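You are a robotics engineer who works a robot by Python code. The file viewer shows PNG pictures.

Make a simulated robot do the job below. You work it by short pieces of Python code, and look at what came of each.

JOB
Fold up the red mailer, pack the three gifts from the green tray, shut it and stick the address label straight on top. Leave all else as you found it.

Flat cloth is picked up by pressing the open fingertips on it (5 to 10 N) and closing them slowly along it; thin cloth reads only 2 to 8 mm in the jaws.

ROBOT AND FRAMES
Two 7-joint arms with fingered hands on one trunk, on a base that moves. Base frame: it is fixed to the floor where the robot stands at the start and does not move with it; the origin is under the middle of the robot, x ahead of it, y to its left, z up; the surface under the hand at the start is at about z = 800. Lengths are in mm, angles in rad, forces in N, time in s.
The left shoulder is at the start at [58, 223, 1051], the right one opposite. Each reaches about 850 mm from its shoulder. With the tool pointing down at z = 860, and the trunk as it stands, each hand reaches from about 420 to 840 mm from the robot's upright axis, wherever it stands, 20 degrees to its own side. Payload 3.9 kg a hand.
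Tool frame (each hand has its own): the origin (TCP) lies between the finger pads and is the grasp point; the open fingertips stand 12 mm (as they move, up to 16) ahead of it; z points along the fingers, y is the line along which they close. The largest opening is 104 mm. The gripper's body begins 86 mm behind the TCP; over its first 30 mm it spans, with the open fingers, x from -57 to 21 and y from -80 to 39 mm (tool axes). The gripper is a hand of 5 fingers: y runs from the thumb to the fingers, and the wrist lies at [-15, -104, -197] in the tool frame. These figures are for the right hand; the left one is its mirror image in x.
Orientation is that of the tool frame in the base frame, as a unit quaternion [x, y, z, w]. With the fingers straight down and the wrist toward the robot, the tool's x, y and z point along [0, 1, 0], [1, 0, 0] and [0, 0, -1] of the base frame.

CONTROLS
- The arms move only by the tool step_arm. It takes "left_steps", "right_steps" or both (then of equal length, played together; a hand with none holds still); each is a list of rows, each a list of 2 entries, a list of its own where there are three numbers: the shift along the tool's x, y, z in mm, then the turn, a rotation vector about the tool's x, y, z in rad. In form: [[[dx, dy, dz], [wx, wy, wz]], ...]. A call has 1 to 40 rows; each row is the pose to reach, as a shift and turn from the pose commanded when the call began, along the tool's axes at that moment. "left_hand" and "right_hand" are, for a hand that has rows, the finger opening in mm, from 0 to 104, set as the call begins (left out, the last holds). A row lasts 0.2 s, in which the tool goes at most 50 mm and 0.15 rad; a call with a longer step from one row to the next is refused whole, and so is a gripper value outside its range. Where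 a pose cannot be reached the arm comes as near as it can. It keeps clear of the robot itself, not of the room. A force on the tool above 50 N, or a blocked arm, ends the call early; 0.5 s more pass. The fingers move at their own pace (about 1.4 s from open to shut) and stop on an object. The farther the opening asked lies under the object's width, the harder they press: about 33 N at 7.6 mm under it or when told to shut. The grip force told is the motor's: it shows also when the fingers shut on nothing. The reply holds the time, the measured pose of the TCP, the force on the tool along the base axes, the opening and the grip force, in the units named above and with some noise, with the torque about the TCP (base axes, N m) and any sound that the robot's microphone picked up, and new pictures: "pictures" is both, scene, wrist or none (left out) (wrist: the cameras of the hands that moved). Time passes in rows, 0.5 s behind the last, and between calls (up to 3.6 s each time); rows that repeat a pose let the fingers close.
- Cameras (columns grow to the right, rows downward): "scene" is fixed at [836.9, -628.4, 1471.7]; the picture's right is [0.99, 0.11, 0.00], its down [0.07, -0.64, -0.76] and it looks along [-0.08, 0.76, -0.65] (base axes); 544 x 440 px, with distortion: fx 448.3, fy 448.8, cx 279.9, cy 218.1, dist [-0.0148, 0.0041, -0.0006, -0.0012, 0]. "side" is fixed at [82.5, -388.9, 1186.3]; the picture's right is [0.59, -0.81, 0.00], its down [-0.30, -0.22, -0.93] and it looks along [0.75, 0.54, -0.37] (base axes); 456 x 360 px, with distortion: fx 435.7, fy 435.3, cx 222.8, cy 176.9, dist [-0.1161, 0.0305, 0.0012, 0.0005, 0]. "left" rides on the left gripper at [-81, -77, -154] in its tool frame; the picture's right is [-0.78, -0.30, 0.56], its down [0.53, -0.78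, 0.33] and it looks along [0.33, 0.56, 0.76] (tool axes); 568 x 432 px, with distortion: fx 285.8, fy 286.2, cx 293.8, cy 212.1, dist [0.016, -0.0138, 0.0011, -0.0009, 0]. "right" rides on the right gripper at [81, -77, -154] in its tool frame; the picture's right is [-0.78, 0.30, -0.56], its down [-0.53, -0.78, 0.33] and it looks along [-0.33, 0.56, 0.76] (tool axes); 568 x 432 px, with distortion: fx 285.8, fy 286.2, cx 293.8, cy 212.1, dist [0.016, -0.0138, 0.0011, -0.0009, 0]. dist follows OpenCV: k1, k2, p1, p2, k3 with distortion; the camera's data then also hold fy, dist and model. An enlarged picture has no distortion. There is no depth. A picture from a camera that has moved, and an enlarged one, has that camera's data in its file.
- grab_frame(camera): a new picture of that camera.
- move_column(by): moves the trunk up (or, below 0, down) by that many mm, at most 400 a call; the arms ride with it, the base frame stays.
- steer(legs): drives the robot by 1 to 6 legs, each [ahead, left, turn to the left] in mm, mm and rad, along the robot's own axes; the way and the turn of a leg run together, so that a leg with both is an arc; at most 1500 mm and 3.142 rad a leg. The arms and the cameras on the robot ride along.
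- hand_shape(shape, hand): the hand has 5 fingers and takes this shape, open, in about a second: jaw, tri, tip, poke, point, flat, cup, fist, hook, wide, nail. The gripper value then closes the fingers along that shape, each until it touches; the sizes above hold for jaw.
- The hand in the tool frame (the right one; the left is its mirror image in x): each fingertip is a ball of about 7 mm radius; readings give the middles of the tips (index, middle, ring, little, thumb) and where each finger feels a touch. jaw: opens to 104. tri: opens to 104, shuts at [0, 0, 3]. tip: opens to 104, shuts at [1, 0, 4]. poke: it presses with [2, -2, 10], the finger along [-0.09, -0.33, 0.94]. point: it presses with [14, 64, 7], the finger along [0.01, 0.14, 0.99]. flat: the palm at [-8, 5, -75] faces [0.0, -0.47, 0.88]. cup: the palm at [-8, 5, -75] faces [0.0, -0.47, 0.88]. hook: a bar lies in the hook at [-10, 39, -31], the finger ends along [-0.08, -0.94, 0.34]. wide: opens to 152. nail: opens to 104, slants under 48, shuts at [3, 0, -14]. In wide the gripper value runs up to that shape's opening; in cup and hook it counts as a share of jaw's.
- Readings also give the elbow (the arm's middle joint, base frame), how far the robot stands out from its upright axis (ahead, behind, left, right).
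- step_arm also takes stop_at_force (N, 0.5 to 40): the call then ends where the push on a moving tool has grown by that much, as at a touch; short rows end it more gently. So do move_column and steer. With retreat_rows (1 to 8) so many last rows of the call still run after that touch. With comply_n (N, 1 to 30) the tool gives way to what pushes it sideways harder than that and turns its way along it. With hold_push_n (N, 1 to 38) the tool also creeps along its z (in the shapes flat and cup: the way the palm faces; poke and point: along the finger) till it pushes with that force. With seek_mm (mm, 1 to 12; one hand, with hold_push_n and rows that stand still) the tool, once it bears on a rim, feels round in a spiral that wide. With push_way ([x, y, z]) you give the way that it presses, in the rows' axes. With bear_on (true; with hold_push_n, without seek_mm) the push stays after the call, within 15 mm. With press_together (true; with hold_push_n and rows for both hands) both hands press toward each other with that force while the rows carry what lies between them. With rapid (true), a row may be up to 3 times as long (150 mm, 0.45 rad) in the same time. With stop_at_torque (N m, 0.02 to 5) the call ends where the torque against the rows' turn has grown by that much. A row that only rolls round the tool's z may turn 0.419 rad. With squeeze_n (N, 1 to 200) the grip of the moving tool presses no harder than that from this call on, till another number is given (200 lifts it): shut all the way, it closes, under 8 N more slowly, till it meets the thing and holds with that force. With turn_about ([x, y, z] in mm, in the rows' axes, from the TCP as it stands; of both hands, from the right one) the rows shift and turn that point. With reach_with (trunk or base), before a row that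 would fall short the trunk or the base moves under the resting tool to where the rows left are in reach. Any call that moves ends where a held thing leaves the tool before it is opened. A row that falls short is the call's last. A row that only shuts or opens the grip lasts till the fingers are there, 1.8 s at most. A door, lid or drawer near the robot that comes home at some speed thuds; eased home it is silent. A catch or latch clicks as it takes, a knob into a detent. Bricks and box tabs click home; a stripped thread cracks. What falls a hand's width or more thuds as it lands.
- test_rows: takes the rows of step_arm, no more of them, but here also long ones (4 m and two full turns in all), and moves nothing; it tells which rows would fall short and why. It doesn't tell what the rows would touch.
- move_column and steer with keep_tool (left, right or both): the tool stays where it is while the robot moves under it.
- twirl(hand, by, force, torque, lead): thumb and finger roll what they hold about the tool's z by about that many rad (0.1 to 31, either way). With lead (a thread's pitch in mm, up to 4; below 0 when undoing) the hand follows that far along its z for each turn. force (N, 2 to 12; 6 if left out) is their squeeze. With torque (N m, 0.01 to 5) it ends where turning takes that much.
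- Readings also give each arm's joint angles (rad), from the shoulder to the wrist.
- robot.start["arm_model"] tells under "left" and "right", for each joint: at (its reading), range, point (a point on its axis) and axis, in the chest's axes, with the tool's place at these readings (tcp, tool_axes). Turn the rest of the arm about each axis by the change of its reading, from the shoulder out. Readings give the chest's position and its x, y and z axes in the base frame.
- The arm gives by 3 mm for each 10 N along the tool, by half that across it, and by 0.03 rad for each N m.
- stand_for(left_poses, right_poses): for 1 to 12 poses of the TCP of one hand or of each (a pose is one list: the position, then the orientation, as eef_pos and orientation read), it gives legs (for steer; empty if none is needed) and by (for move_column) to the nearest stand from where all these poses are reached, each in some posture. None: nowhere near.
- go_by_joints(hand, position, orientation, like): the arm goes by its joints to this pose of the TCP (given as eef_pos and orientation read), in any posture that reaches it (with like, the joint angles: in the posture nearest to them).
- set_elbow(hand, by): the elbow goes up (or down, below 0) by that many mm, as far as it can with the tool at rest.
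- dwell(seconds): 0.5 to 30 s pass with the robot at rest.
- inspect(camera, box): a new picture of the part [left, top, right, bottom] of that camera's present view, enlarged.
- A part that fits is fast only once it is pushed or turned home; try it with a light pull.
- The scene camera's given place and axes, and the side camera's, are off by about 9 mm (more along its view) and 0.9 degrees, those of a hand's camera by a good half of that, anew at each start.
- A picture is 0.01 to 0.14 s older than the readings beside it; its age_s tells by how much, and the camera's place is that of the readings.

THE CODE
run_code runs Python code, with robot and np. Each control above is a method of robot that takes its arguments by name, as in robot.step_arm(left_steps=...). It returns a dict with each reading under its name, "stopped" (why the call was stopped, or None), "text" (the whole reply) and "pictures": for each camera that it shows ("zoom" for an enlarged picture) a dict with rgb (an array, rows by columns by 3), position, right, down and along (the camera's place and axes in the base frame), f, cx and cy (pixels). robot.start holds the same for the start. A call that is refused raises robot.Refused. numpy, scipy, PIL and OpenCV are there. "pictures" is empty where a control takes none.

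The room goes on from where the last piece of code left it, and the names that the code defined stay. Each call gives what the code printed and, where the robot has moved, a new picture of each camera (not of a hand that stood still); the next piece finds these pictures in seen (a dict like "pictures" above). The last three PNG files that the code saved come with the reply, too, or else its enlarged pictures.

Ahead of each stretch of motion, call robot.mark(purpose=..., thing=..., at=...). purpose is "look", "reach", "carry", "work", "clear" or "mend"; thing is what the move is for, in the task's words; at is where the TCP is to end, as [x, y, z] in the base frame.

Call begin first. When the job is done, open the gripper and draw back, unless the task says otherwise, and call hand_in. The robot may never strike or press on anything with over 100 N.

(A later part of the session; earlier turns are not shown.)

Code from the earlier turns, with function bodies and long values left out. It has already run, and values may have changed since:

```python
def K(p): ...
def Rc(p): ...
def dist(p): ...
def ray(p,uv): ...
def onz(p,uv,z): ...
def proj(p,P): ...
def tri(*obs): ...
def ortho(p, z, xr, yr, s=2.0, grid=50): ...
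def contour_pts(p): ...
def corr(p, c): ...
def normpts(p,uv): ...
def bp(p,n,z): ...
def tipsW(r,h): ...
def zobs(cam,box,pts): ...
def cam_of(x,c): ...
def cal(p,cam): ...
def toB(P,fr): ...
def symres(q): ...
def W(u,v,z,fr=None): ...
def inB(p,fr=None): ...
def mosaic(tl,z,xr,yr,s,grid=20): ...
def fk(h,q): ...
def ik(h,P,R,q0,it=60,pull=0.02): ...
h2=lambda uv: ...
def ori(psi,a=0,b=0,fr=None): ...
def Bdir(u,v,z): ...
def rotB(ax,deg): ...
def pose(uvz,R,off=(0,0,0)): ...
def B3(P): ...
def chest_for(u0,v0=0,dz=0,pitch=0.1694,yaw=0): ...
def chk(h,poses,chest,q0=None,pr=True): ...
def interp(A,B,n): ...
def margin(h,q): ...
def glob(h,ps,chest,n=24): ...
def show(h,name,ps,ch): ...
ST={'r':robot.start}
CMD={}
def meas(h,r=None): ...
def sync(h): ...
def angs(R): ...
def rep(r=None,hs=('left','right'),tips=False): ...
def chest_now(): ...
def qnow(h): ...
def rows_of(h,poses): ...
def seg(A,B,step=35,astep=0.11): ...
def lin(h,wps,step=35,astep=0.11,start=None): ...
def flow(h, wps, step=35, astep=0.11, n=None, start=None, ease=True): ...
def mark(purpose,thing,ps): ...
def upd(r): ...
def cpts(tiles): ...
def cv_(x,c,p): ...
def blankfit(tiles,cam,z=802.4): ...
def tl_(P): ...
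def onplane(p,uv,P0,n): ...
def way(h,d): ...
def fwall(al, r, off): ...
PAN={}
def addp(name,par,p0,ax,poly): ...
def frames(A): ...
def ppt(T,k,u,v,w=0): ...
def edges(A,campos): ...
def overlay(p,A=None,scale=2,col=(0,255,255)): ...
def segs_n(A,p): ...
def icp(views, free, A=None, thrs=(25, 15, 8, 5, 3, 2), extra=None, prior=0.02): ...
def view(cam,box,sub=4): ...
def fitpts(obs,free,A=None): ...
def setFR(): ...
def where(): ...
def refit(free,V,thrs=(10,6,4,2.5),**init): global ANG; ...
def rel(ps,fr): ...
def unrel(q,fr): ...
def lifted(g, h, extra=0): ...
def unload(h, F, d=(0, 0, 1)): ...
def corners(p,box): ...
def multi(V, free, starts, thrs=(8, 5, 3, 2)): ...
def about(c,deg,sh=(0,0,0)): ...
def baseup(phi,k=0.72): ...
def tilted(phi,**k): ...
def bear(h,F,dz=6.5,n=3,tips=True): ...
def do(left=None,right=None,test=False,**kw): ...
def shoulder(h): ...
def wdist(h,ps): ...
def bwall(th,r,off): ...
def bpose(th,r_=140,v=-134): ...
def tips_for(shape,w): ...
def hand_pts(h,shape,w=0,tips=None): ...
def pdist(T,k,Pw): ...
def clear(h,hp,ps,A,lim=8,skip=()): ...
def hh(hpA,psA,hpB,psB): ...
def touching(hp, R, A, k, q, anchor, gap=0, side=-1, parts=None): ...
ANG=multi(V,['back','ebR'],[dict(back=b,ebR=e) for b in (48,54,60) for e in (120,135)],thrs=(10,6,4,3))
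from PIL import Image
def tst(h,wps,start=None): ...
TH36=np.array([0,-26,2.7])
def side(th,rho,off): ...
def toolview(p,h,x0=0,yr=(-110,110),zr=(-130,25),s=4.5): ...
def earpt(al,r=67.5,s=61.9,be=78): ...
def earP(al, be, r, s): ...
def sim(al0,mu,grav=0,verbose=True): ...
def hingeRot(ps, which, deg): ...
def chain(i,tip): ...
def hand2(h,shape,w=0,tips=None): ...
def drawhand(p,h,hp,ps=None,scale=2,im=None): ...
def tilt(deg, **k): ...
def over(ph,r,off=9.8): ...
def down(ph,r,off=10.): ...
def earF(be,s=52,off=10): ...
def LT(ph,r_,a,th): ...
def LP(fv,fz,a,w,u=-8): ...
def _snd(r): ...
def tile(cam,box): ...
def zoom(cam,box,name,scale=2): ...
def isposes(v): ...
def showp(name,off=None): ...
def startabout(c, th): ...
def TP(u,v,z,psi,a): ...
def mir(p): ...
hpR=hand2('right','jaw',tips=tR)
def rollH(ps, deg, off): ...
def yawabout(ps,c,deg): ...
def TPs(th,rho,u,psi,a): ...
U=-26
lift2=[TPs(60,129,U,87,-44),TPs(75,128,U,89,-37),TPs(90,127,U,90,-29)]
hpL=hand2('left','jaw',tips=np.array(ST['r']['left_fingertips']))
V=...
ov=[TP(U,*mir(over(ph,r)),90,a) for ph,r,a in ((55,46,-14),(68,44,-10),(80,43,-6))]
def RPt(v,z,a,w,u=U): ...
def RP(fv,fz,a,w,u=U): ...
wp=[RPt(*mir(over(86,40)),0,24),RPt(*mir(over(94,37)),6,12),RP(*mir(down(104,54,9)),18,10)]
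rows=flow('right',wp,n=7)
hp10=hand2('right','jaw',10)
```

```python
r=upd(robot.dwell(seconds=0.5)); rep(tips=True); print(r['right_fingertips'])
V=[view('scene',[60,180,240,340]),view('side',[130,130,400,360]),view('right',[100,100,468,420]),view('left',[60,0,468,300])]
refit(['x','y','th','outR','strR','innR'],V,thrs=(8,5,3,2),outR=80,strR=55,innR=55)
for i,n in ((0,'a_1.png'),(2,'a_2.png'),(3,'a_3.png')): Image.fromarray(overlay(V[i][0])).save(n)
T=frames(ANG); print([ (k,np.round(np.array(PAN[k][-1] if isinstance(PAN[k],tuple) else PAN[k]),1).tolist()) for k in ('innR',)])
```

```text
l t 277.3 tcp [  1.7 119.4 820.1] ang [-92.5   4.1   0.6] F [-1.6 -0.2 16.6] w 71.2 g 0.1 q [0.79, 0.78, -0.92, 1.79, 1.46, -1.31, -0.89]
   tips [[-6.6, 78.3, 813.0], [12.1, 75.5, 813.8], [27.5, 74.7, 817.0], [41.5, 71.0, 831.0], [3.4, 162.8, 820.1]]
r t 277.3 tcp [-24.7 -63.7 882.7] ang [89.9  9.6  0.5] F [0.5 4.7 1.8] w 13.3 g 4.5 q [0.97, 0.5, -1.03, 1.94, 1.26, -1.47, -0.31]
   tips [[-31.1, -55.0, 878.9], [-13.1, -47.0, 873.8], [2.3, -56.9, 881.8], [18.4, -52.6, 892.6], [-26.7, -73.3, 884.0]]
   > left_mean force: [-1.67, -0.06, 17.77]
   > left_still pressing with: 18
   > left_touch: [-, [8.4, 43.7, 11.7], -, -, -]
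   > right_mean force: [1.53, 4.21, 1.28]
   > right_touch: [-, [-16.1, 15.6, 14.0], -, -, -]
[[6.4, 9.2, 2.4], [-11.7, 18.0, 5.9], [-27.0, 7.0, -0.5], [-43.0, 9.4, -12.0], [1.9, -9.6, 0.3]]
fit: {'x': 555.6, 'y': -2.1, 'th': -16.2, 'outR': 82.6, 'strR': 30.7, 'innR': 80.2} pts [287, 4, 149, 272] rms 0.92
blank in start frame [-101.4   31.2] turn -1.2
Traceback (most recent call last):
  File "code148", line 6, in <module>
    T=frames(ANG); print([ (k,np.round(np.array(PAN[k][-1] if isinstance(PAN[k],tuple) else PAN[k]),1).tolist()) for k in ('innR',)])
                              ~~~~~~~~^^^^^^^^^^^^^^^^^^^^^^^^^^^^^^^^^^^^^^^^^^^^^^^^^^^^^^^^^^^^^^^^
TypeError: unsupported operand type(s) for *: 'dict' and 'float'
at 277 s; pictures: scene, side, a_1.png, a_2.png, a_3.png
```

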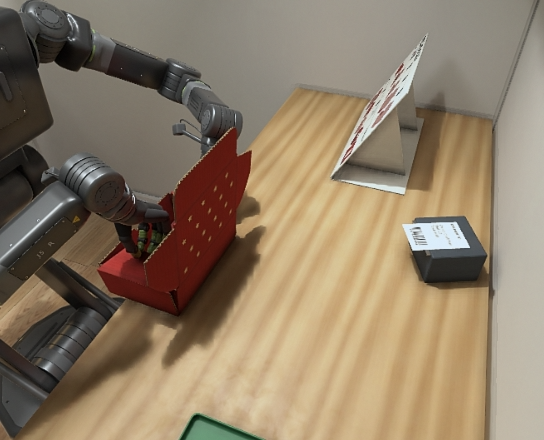

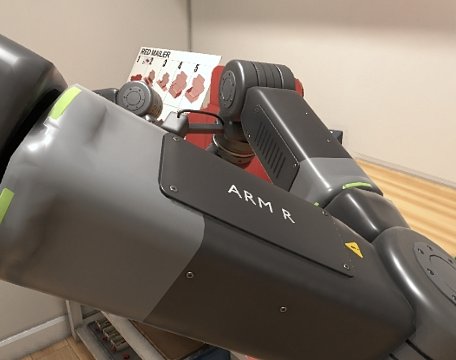

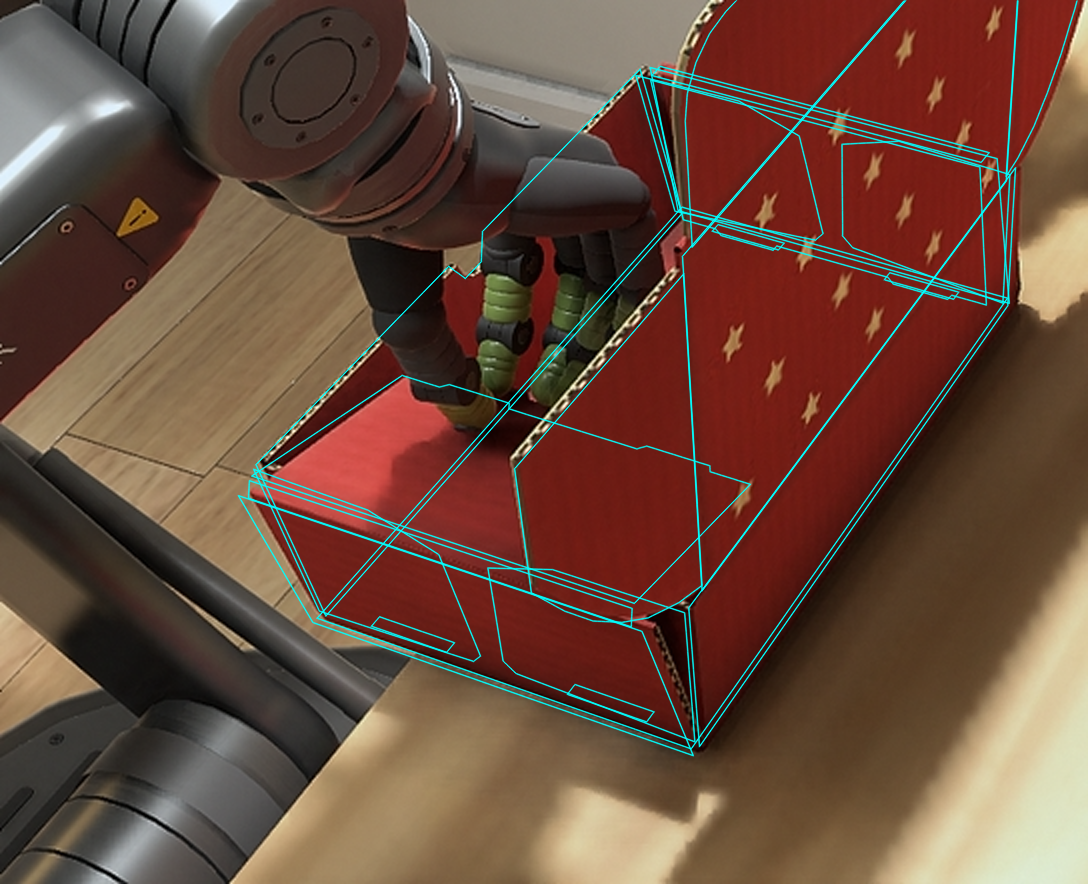

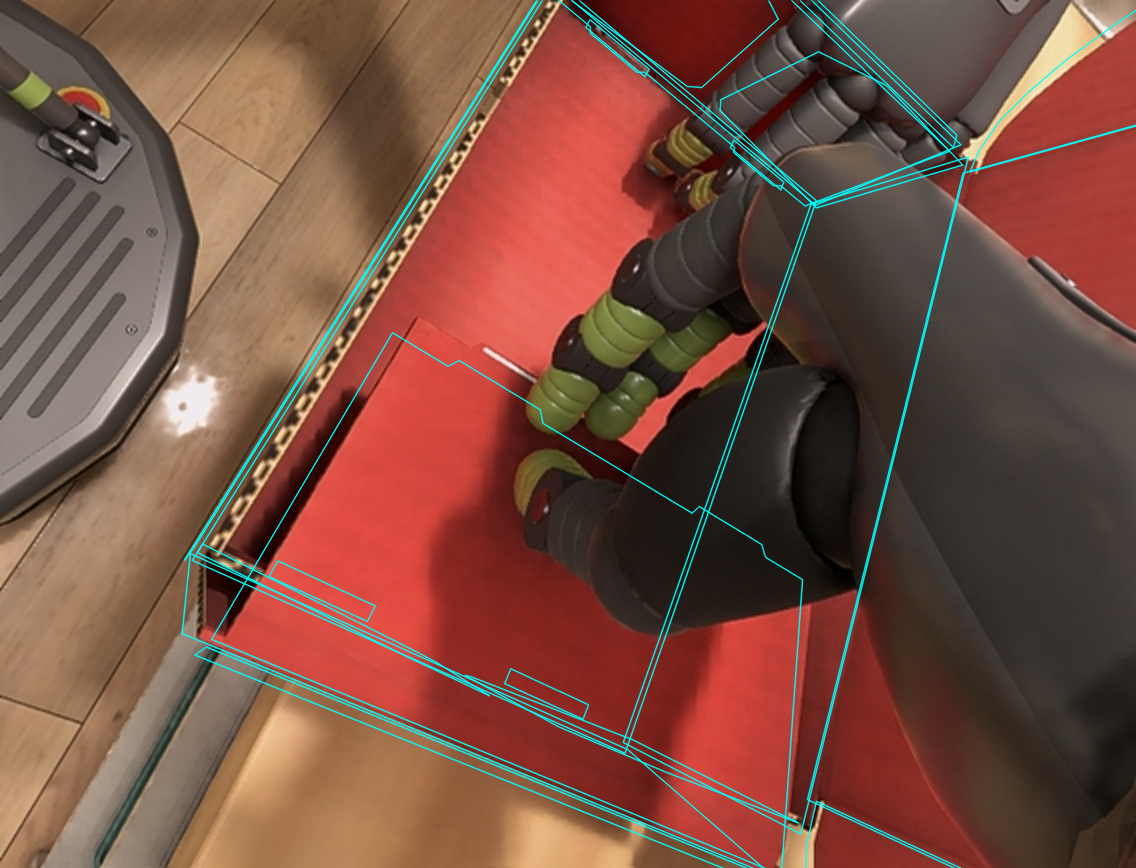

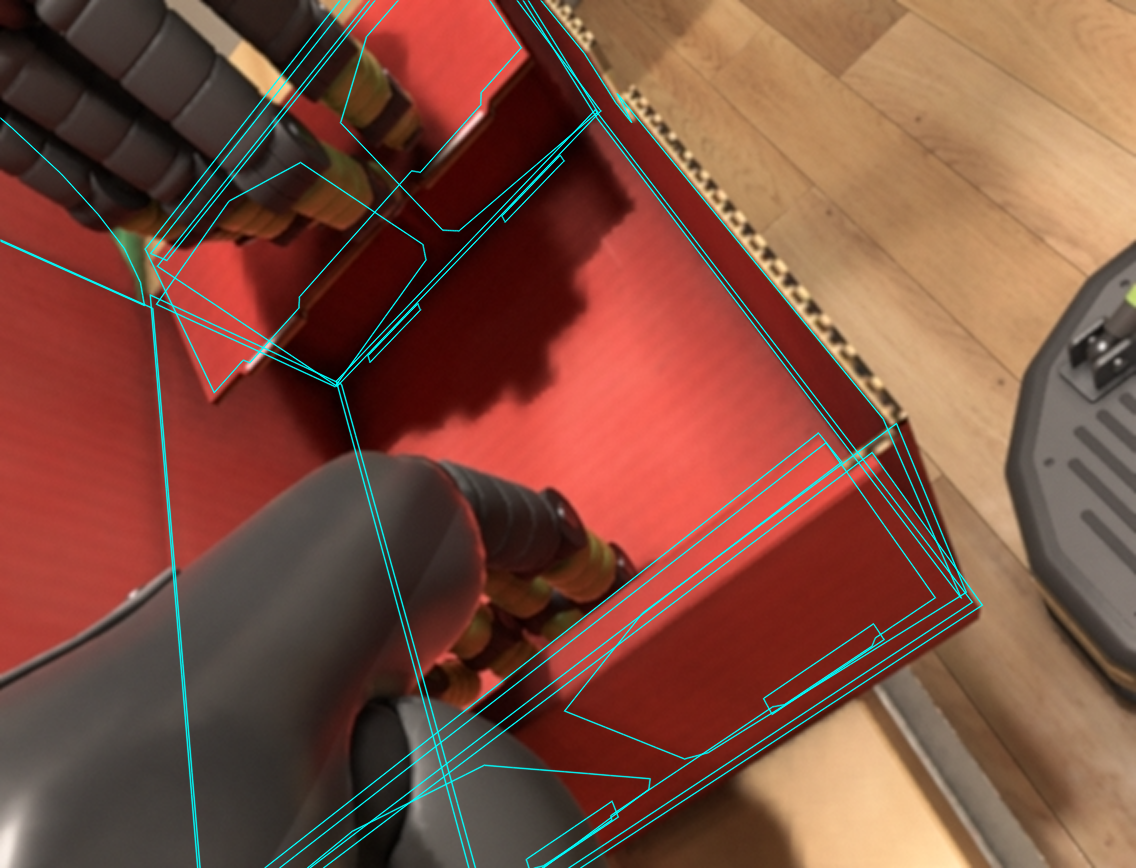

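```python
cur=CMD['right']
wp=[(cur[0]+[0,0,5],cur[1]),RP(-62,880,14,10),RP(-69,874,19,10)]
rows=flow('right',wp,n=6)
for q in rows: print(np.round(B3(q[0]),1),angs(q[1]))
mark('mend','right inner flap: fingertips back onto its face',rows[-1])
r=do(right=rows,quiet=True); rep(hs=['right'],tips=True); print(r['right_fingertips'])
z1=zoom('scene',[60,180,240,340],'a_1.png'); z2=zoom('right',[100,150,400,420],'a_2.png'); z3=zoom('left',[60,0,360,200],'a_3.png')
```

```text
[-25.6 -63.5 887.8] [89.6  9.7  0.4]
[-25.9 -68.1 887.5] [89.8 12.   0.2]
[-26.  -73.4 886.9] [90.  14.3 -0. ]
[-26.  -76.8 885.1] [90.  16.7  0. ]
[-26.  -78.6 883. ] [90.  18.3  0. ]
[-26.  -79.3 882. ] [90. 19. -0.]
r t 279.1 tcp [-25.  -77.6 882.3] ang [90.2 18.8 -0.2] F [ 2.  10.   2.9] w 15.0 g 10.9 q [1.04, 0.46, -1.1, 1.92, 1.23, -1.59, -0.26]
   tips [[-31.4, -71.4, 878.0], [-13.9, -59.3, 869.6], [2.0, -70.7, 880.6], [17.9, -64.6, 890.8], [-25.4, -82.9, 883.5]]
   > left_still pressing with: 18
   > left_touch: [-, [7.7, 48.9, 11.8], -, -, -]
   > right_touch: [-, [-13.5, 18.4, 12.7], -, -, -]
   > right joints allow a turn about the tool's z of: [2.967, -2.967]
[[6.4, 7.2, 2.1], [-11.1, 21.3, 6.2], [-27.0, 7.0, -0.5], [-43.0, 9.4, -12.0], [0.4, -5.4, 0.6]]
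at 279 s; pictures: scene, right, side, a_1.png, a_2.png, a_3.png
```

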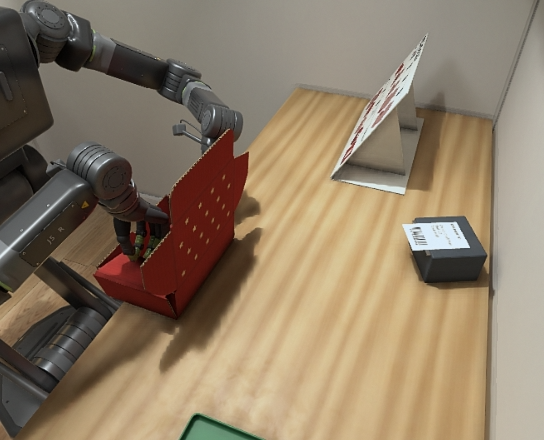

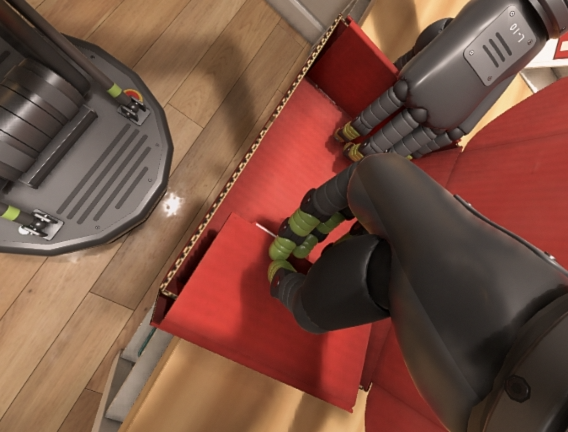

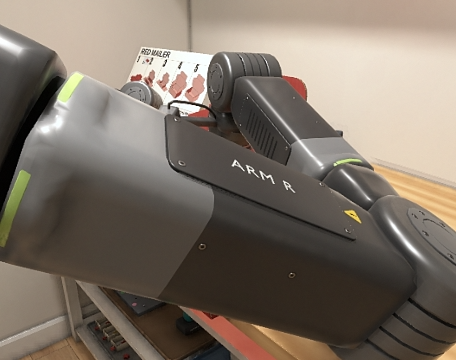

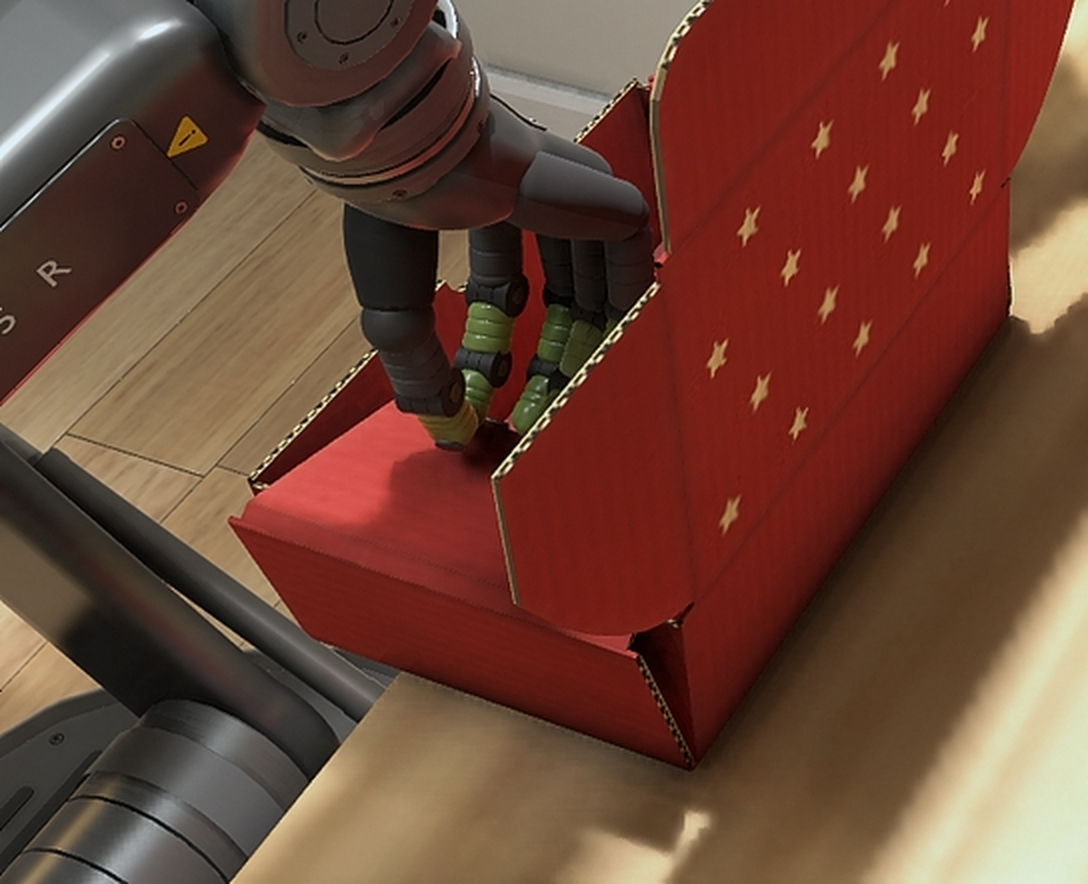

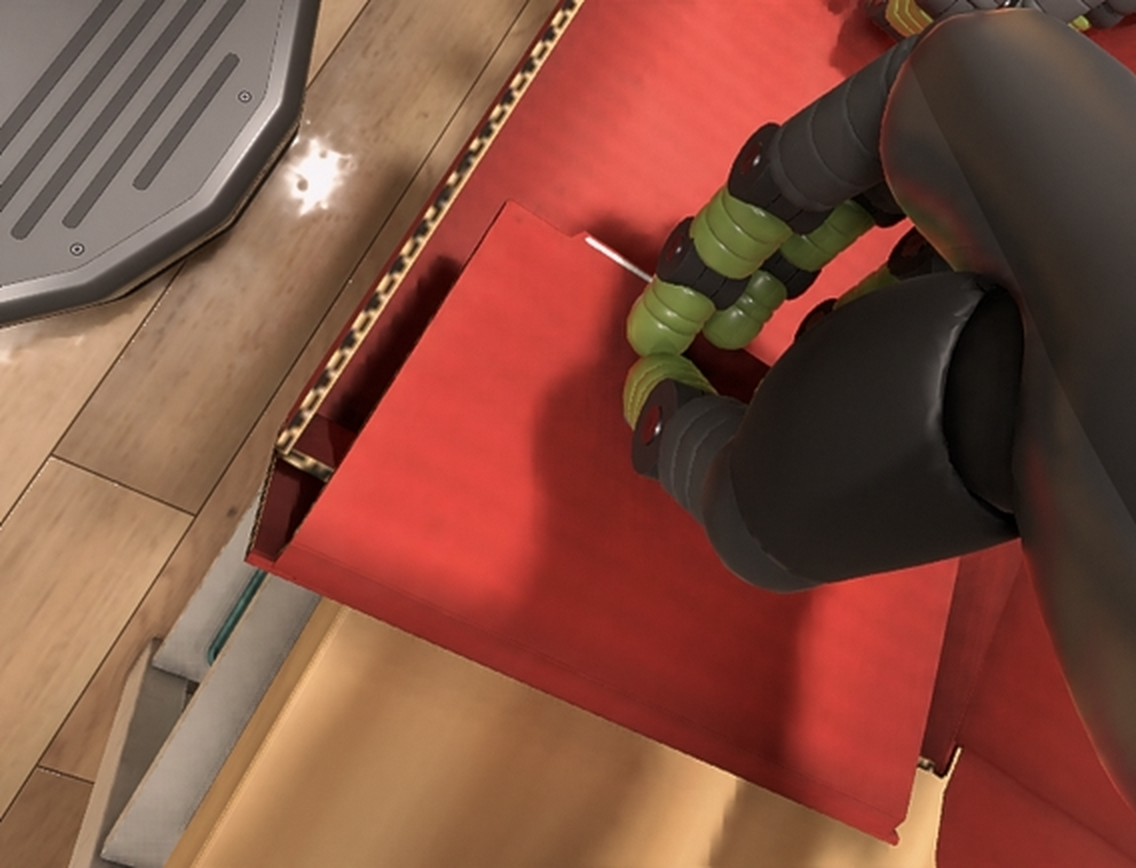

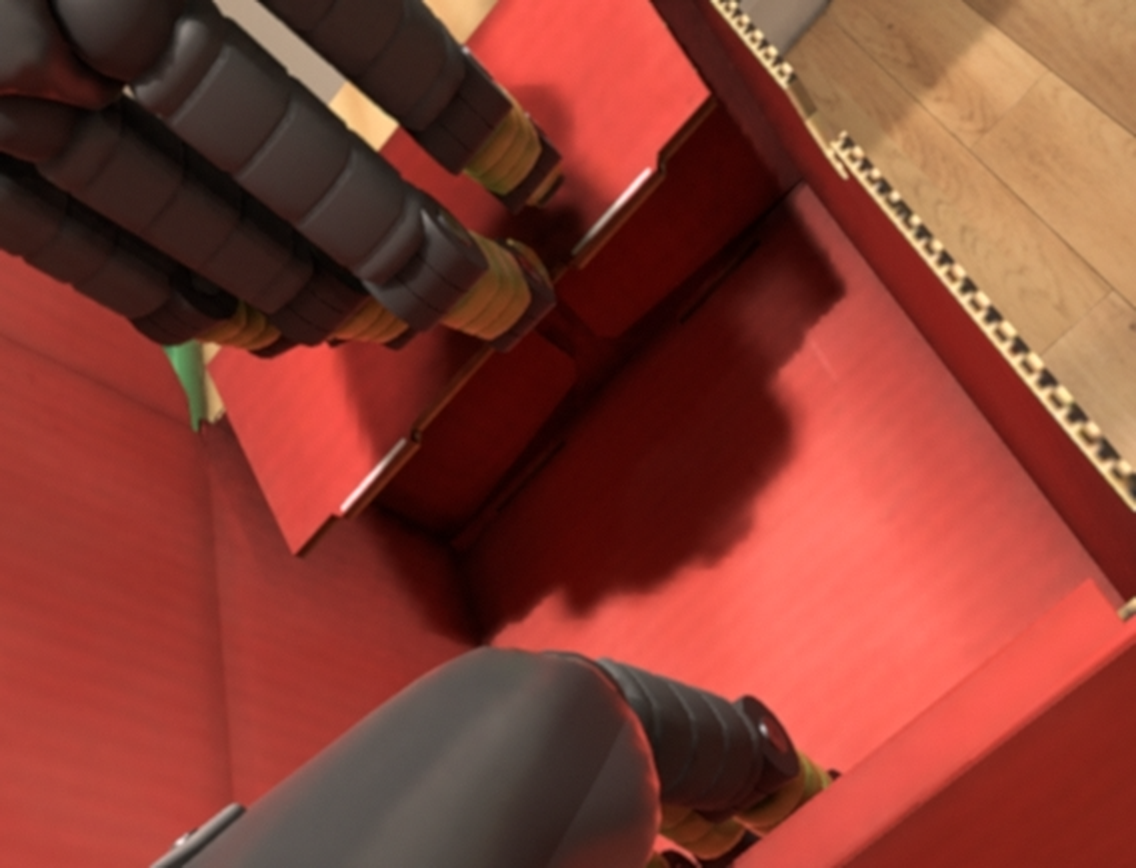

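```python
cur=CMD['right']; mt=np.array([-11,21,6.]); c_=cur[0]+cur[1].apply(mt)
def pit(a,dz=0,dv=0): R=ori(90,a); return (c_-R.apply(mt)+[0,0,dz]+Bdir(0,dv,0),R)
rows=flow('right',[pit(8,0.5,1),pit(-6,0.5,1)],n=6)+[pit(-6,0.5,1)]
for q in rows: print(np.round(B3(q[0]),1),angs(q[1]),np.round(B3(q[0]+q[1].apply([0,-8,2])),1))
mark('mend','right inner flap: free the middle finger',rows[-1])
r=do(right=rows,quiet=True); rep(hs=['right'],tips=True); print(r['right_fingertips'])
z1=zoom('scene',[60,180,240,340],'a_1.png'); z2=zoom('right',[100,150,400,420],'a_2.png'); z3=zoom('left',[60,0,360,200],'a_3.png')
```

```text
[-26.  -79.5 881.3] [90.  16.2  0. ] [-26.  -87.8 881.6]
[-26.  -80.1 879.7] [90.  10.7 -0. ] [-26.  -88.3 879.2]
[-26.  -80.6 877.9] [90.   5.1  0. ] [-26.  -88.8 876.6]
[-26.  -81.2 875.9] [90.  -0.4  0. ] [-26.  -89.2 873.8]
[-26.  -81.7 874.4] [90.  -4.3  0. ] [-26.  -89.5 871.8]
[-26.  -81.9 873.7] [90. -6.  0.] [-26.  -89.6 870.9]
[-26.  -81.9 873.7] [90. -6.  0.] [-26.  -89.6 870.9]
r t 281.0 tcp [-26.  -81.2 877.5] ang [90.1 -5.8 -0.2] F [0.8 7.5 8.7] w 9.8 g 0.1 q [0.8, 0.67, -0.9, 1.99, 1.4, -1.22, -0.54]
   tips [[-31.9, -68.5, 874.5], [-13.8, -68.9, 874.4], [1.2, -69.7, 878.6], [17.3, -68.0, 891.7], [-27.0, -90.0, 874.5]]
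   > left_still pressing with: 18
   > left_touch: [[-10.2, 47.3, 11.3], [8.2, 37.6, 11.9], -, -, -]
   > right_touch: [-, -, -, -, [4.1, -11.4, 10.4]]
   > right joints allow a turn about the tool's z of: [1.745, -2.967]
[[5.9, 12.3, 4.2], [-12.2, 11.9, 4.4], [-27.2, 11.5, 0.2], [-43.4, 14.5, -12.6], [1.0, -9.1, 2.1]]
at 282 s; pictures: scene, right, side, a_1.png, a_2.png, a_3.png
```

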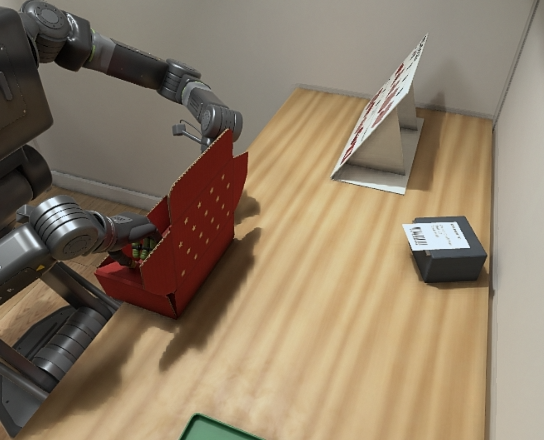

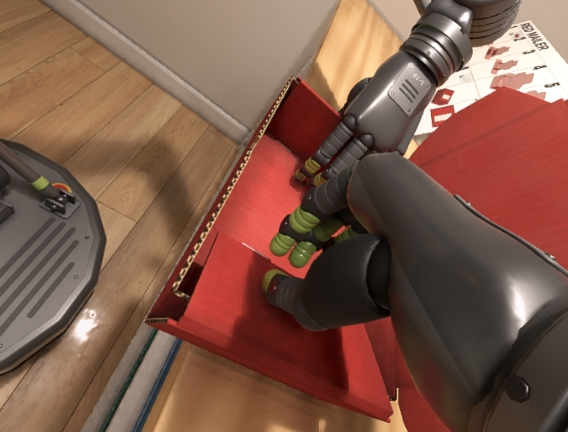

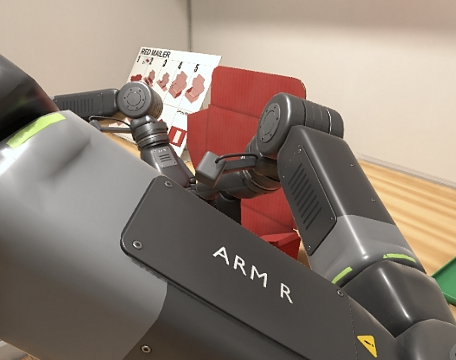

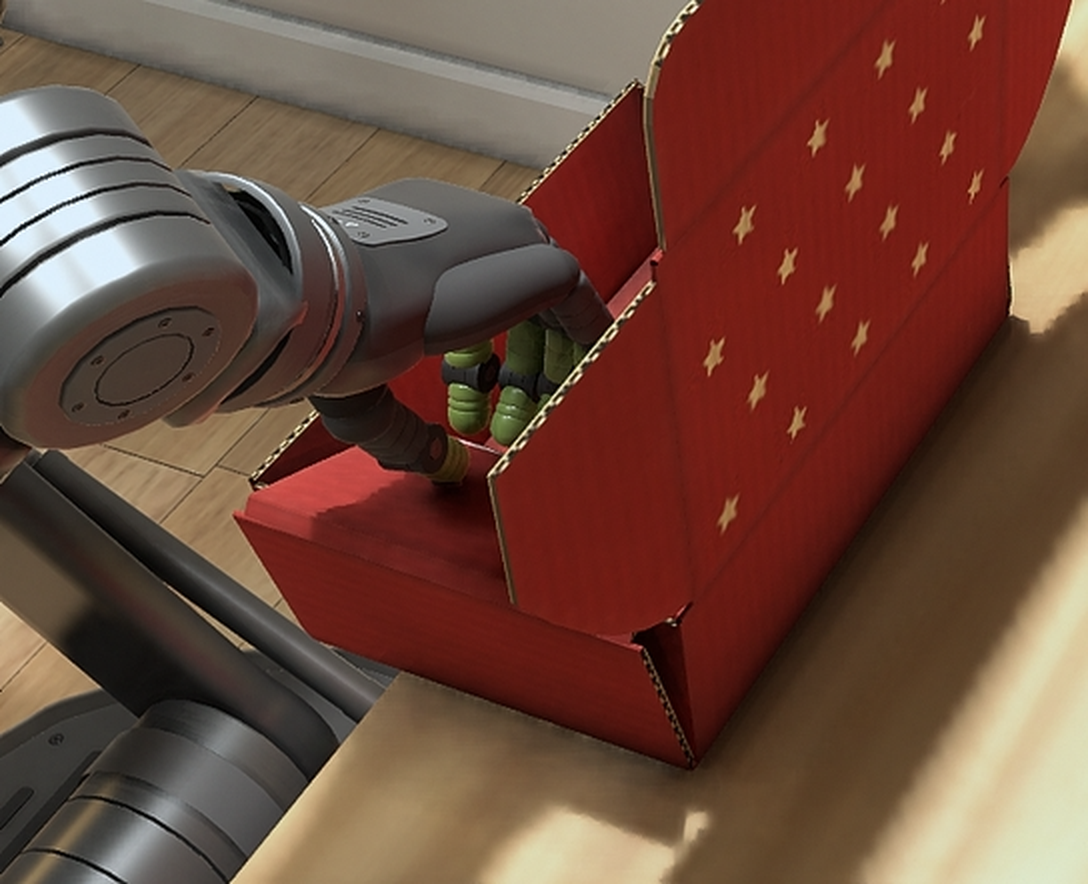

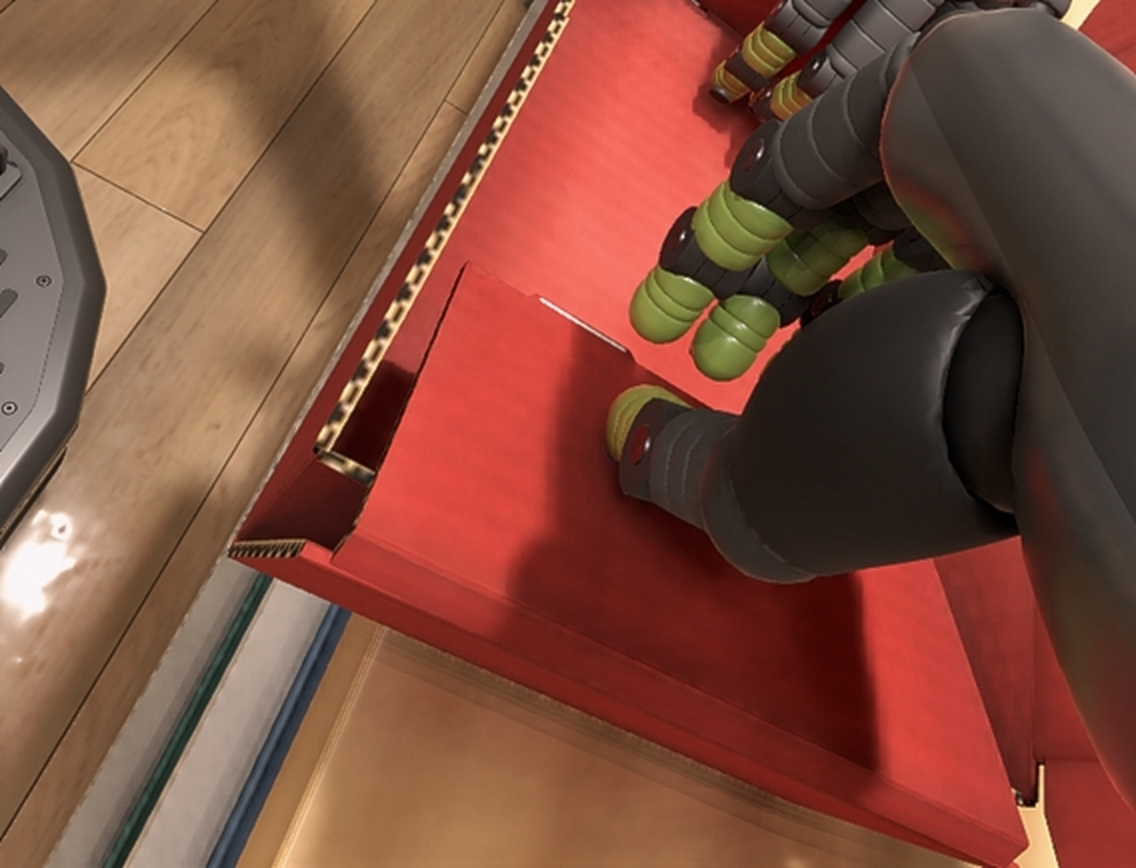

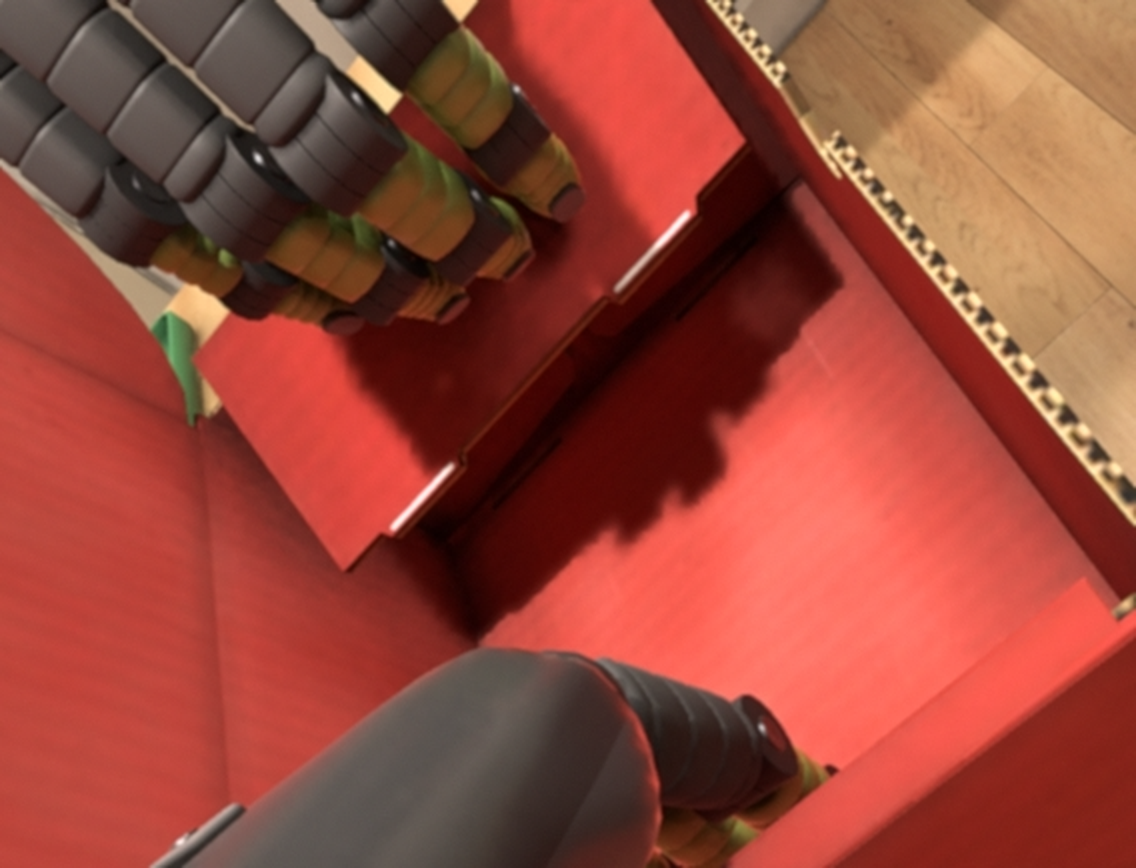

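```python
V=[view('scene',[60,180,240,340]),view('right',[100,100,468,432]),view('left',[60,0,468,330])]
P0=W(0,-7,0)
A=multi(V,['x','y','th','outR','strR','innR'],[dict(x=P0[0],y=P0[1],outR=o,strR=s,innR=i) for o,s,i in ((78,20,105),(78,50,80),(82,40,85),(75,30,100))])
refit(['x','y','th','outR','strR','innR','front','back'],V,thrs=(4,3,2),**{k:A[k] for k in ('x','y','th','outR','strR','innR')})
for i,n in ((0,'a_1.png'),(1,'a_2.png'),(2,'a_3.png')): Image.fromarray(overlay(V[i][0])).save(n)
rep(tips=True)
print(PAN['efR'],PAN['ebR'],PAN['innR'],PAN['strR'])
```

```text
fit: {'x': 555.6, 'y': -8.2, 'th': -15.8, 'outR': 82.4, 'strR': 34.6, 'innR': 90.1, 'front': 85.8, 'back': 84.6} pts [284, 380, 242] rms 0.86
blank in start frame [-99.7  25.3] turn -0.9
l t 281.0 tcp [  1.  122.1 817.7] ang [-93.3   4.    0.5] F [ 0.1 -5.5 17.3] w 69.2 g 0.1 q [0.79, 0.77, -0.92, 1.79, 1.46, -1.31, -0.89]
   tips [[-7.5, 80.2, 810.7], [9.6, 82.4, 810.4], [26.3, 77.0, 814.6], [40.3, 73.2, 828.5], [3.3, 165.5, 817.7]]
r t 281.0 tcp [-28.2 -75.1 877.5] ang [89.7 -5.8 -0.2] F [0.9 7.5 8.7] w 9.8 g 0.1 q [0.8, 0.67, -0.9, 1.99, 1.4, -1.22, -0.54]
   tips [[-34.0, -62.5, 874.5], [-15.9, -62.9, 874.4], [-0.9, -63.8, 878.6], [15.2, -62.2, 891.7], [-29.2, -84.0, 874.5]]
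   > left_still pressing with: 18
   > left_touch: [[-10.2, 47.3, 11.3], [8.2, 37.6, 11.9], -, -, -]
   > right_touch: [-, -, -, -, [4.1, -11.4, 10.4]]
   > right joints allow a turn about the tool's z of: [1.745, -2.967]
{'par': 'front', 'p0': array([   0. , -117.3,    0. ]), 'ax': array([-1.,  0.,  0.]), 'poly': array([[ -79. , -117.3],
       [ -79. , -185.5],
       [ -83.5, -190. ],
       [-133.7, -190. ],
       [-146. , -165. ],
       [-149.3, -117.3]])} {'par': 'back', 'p0': array([   0. , -117.3,    0. ]), 'ax': array([-1.,  0.,  0.]), 'poly': array([[  79. , -117.3],
       [  79. , -185.5],
       [  83.5, -190. ],
       [ 133.7, -190. ],
       [ 146. , -165. ],
       [ 149.3, -117.3]])} {'par': 'strR', 'p0': array([   0. , -202.5,    0. ]), 'ax': array([-1.,  0.,  0.]), 'poly': array([[ -73.4, -202.5],
       [  73.4, -202.5],
       [  70.7, -275.5],
       [  55. , -275.5],
       [  53. , -278.5],
       [  28. , -278.5],
       [  26. , -275.5],
       [ -26. , -275.5],
       [ -28. , -278.5],
       [ -53. , -278.5],
       [ -55. , -275.5],
       [ -70.7, -275.5]])} {'par': 'outR', 'p0': array([   0., -196.,    0.]), 'ax': array([-1.,  0.,  0.]), 'poly': array([[ -73.6, -196. ],
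       [  73.6, -196. ],
       [  73.4, -202.5],
       [ -73.4, -202.5]])}
at 282 s; pictures: a_1.png, a_2.png, a_3.png
```

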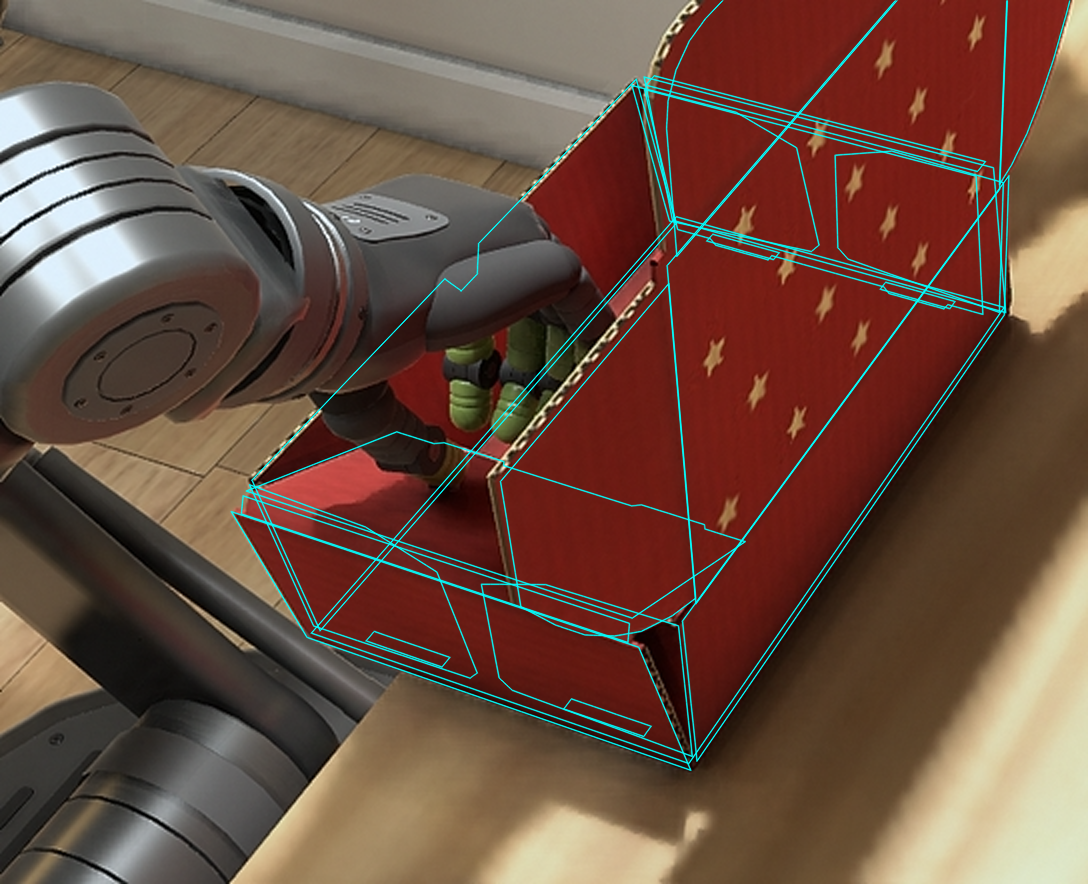

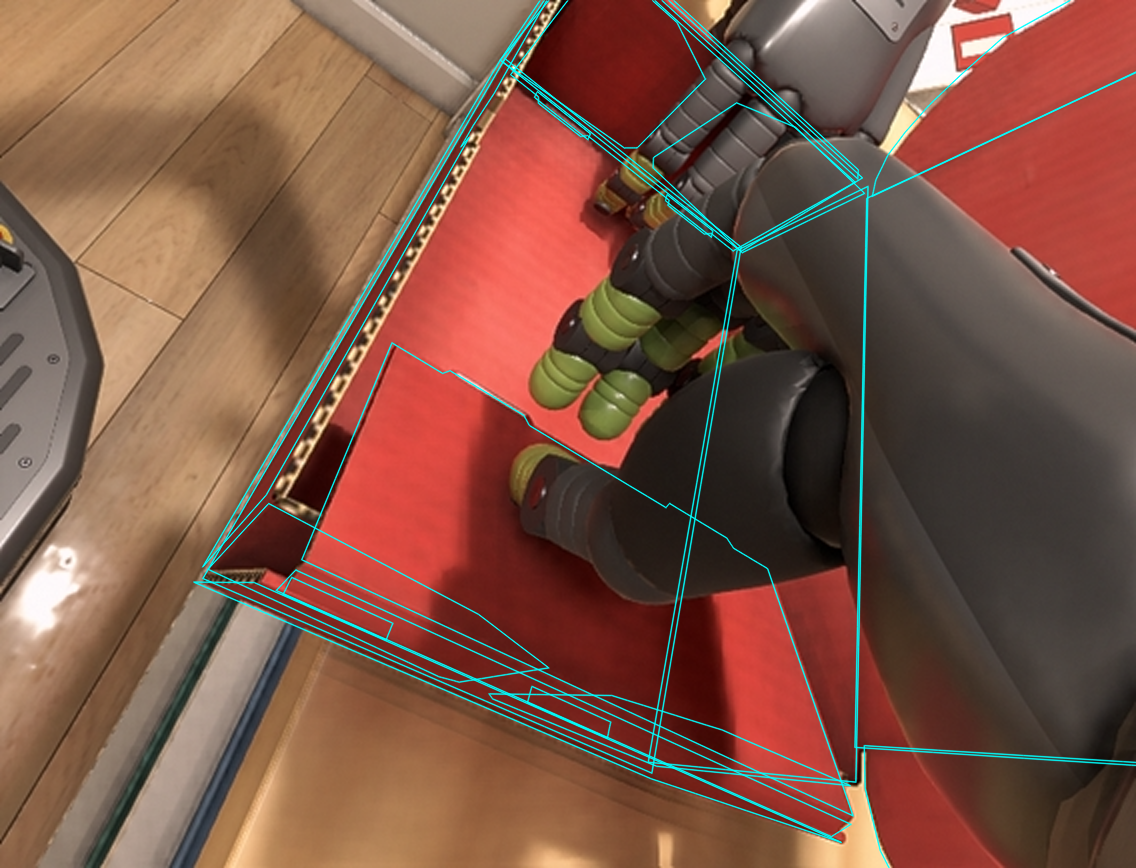

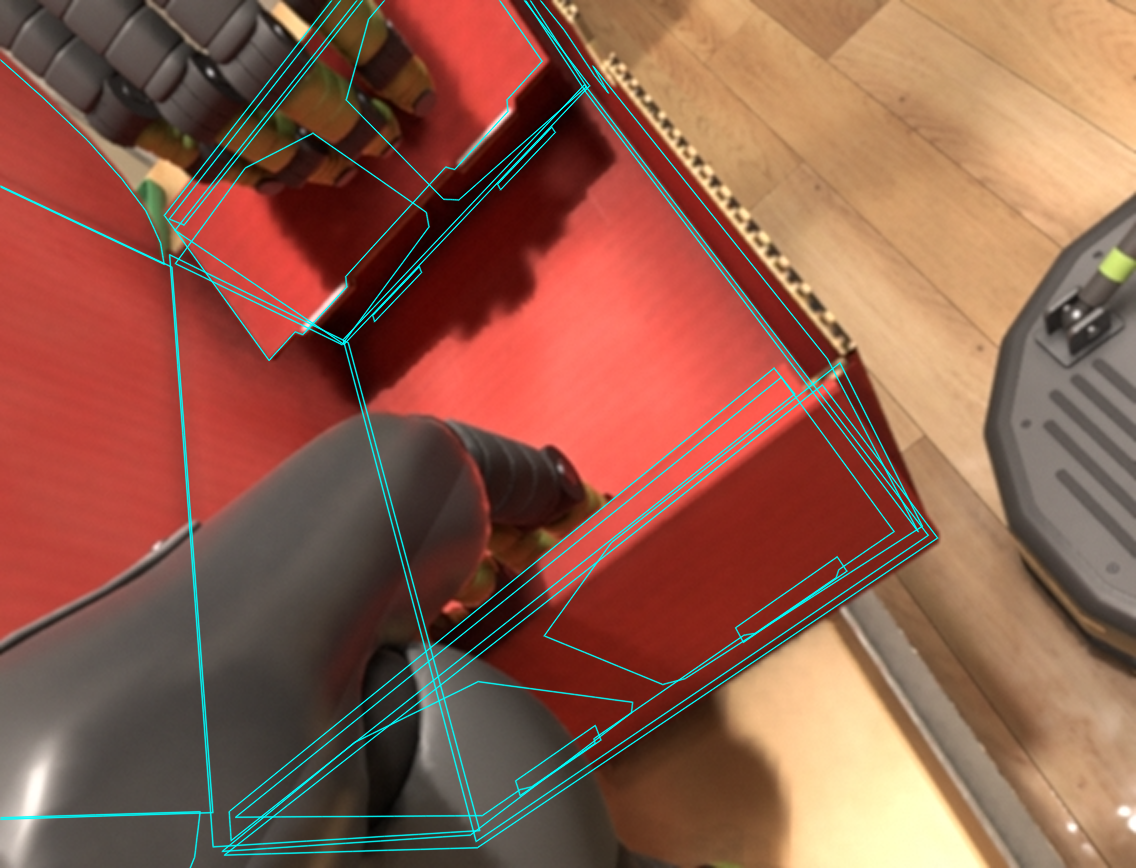

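```python
U=-28
print(np.round(B3(CMD['right'][0]+CMD['right'][1].apply([0,-13,2.7])),1))
wp=[RPt(-80,870,-3,10,U),RPt(*mir(down(118,41)),4,10,U),RPt(*mir(down(132,39)),15,10,U)]
rows=flow('right',wp,step=5,astep=0.05)
for q in rows: print(np.round(B3(q[0]+q[1].apply([0,-13,2.7])),1),angs(q[1]))
mark('work','right inner flap: roll over',rows[-1])
r=do(right=rows,quiet=True); rep(tips=True)
V=[view('scene',[60,180,240,340]),view('right',[100,100,468,432]),view('left',[60,0,468,330])]
A=multi(V,['x','y','th','outR','strR','innR'],[dict(outR=o,strR=s,innR=i) for o,s,i in ((89,60,72),(86,45,90),(82,50,90))])
refit(['x','y','th','outR','strR','innR'],V,thrs=(4,3,2),**{k:A[k] for k in ('x','y','th','outR','strR','innR')})
for i,n in ((0,'a_1.png'),(1,'a_2.png')): Image.fromarray(overlay(V[i][0])).save(n)
```

```text
[-28.2 -88.5 869.7]
[-28.2 -86.4 869.8] [89.8 -5.4 -0. ]
[-28.1 -82.3 870. ] [89.9 -4.  -0. ]
[-28.  -78.9 869.9] [90.  -1.9  0. ]
[-28.  -76.7 868.3] [90.   0.5  0. ]
[-28.  -75.3 866.1] [90.   2.9  0. ]
[-28.  -75.2 864.2] [90.   5.3  0. ]
[-28.  -75.6 862.5] [90.   7.7  0. ]
[-28.  -76.4 860.7] [90.  10.2  0. ]
[-28.  -77.9 858.8] [90.  12.6 -0. ]
[-28.  -79.5 857.5] [90.  14.3 -0. ]
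[-28.  -80.3 856.9] [90. 15.  0.]
l t 284.6 tcp [2.000e-01 1.266e+02 8.174e+02] ang [-93.1   4.4   0.3] F [-1.   3.2 18.8] w 72.2 g 0.0 q [0.79, 0.78, -0.92, 1.79, 1.46, -1.31, -0.89]
   tips [[-8.1, 86.6, 810.1], [8.7, 82.4, 810.9], [25.6, 81.6, 813.9], [39.6, 77.7, 827.8], [2.4, 169.9, 817.6]]
r t 284.6 tcp [-27.2 -67.9 856.1] ang [89.9 15.4  0.3] F [0.2 0.8 0.5] w 11.1 g 0.2 q [0.97, 0.48, -1.1, 1.91, 1.2, -1.5, -0.32]
   tips [[-33.1, -57.1, 848.8], [-15.0, -57.6, 848.6], [-0.7, -56.2, 851.8], [16.3, -50.7, 864.2], [-26.6, -79.8, 858.0]]
   > left_still pressing with: 18
   > left_touch: [[-9.3, 44.0, 12.4], [7.4, 43.6, 12.1], -, -, -]
   > right_touch: [-, -, -, -, [1.9, -15.2, 12.4]]
   > right joints allow a turn about the tool's z of: [1.396, -2.967]
fit: {'x': 555.8, 'y': -8.1, 'th': -16.2, 'outR': 84.9, 'strR': 65.0, 'innR': 73.4} pts [370, 320, 197] rms 0.81
blank in start frame [-99.6  25.5] turn -1.3
at 285 s; pictures: scene, right, side, a_1.png, a_2.png
```

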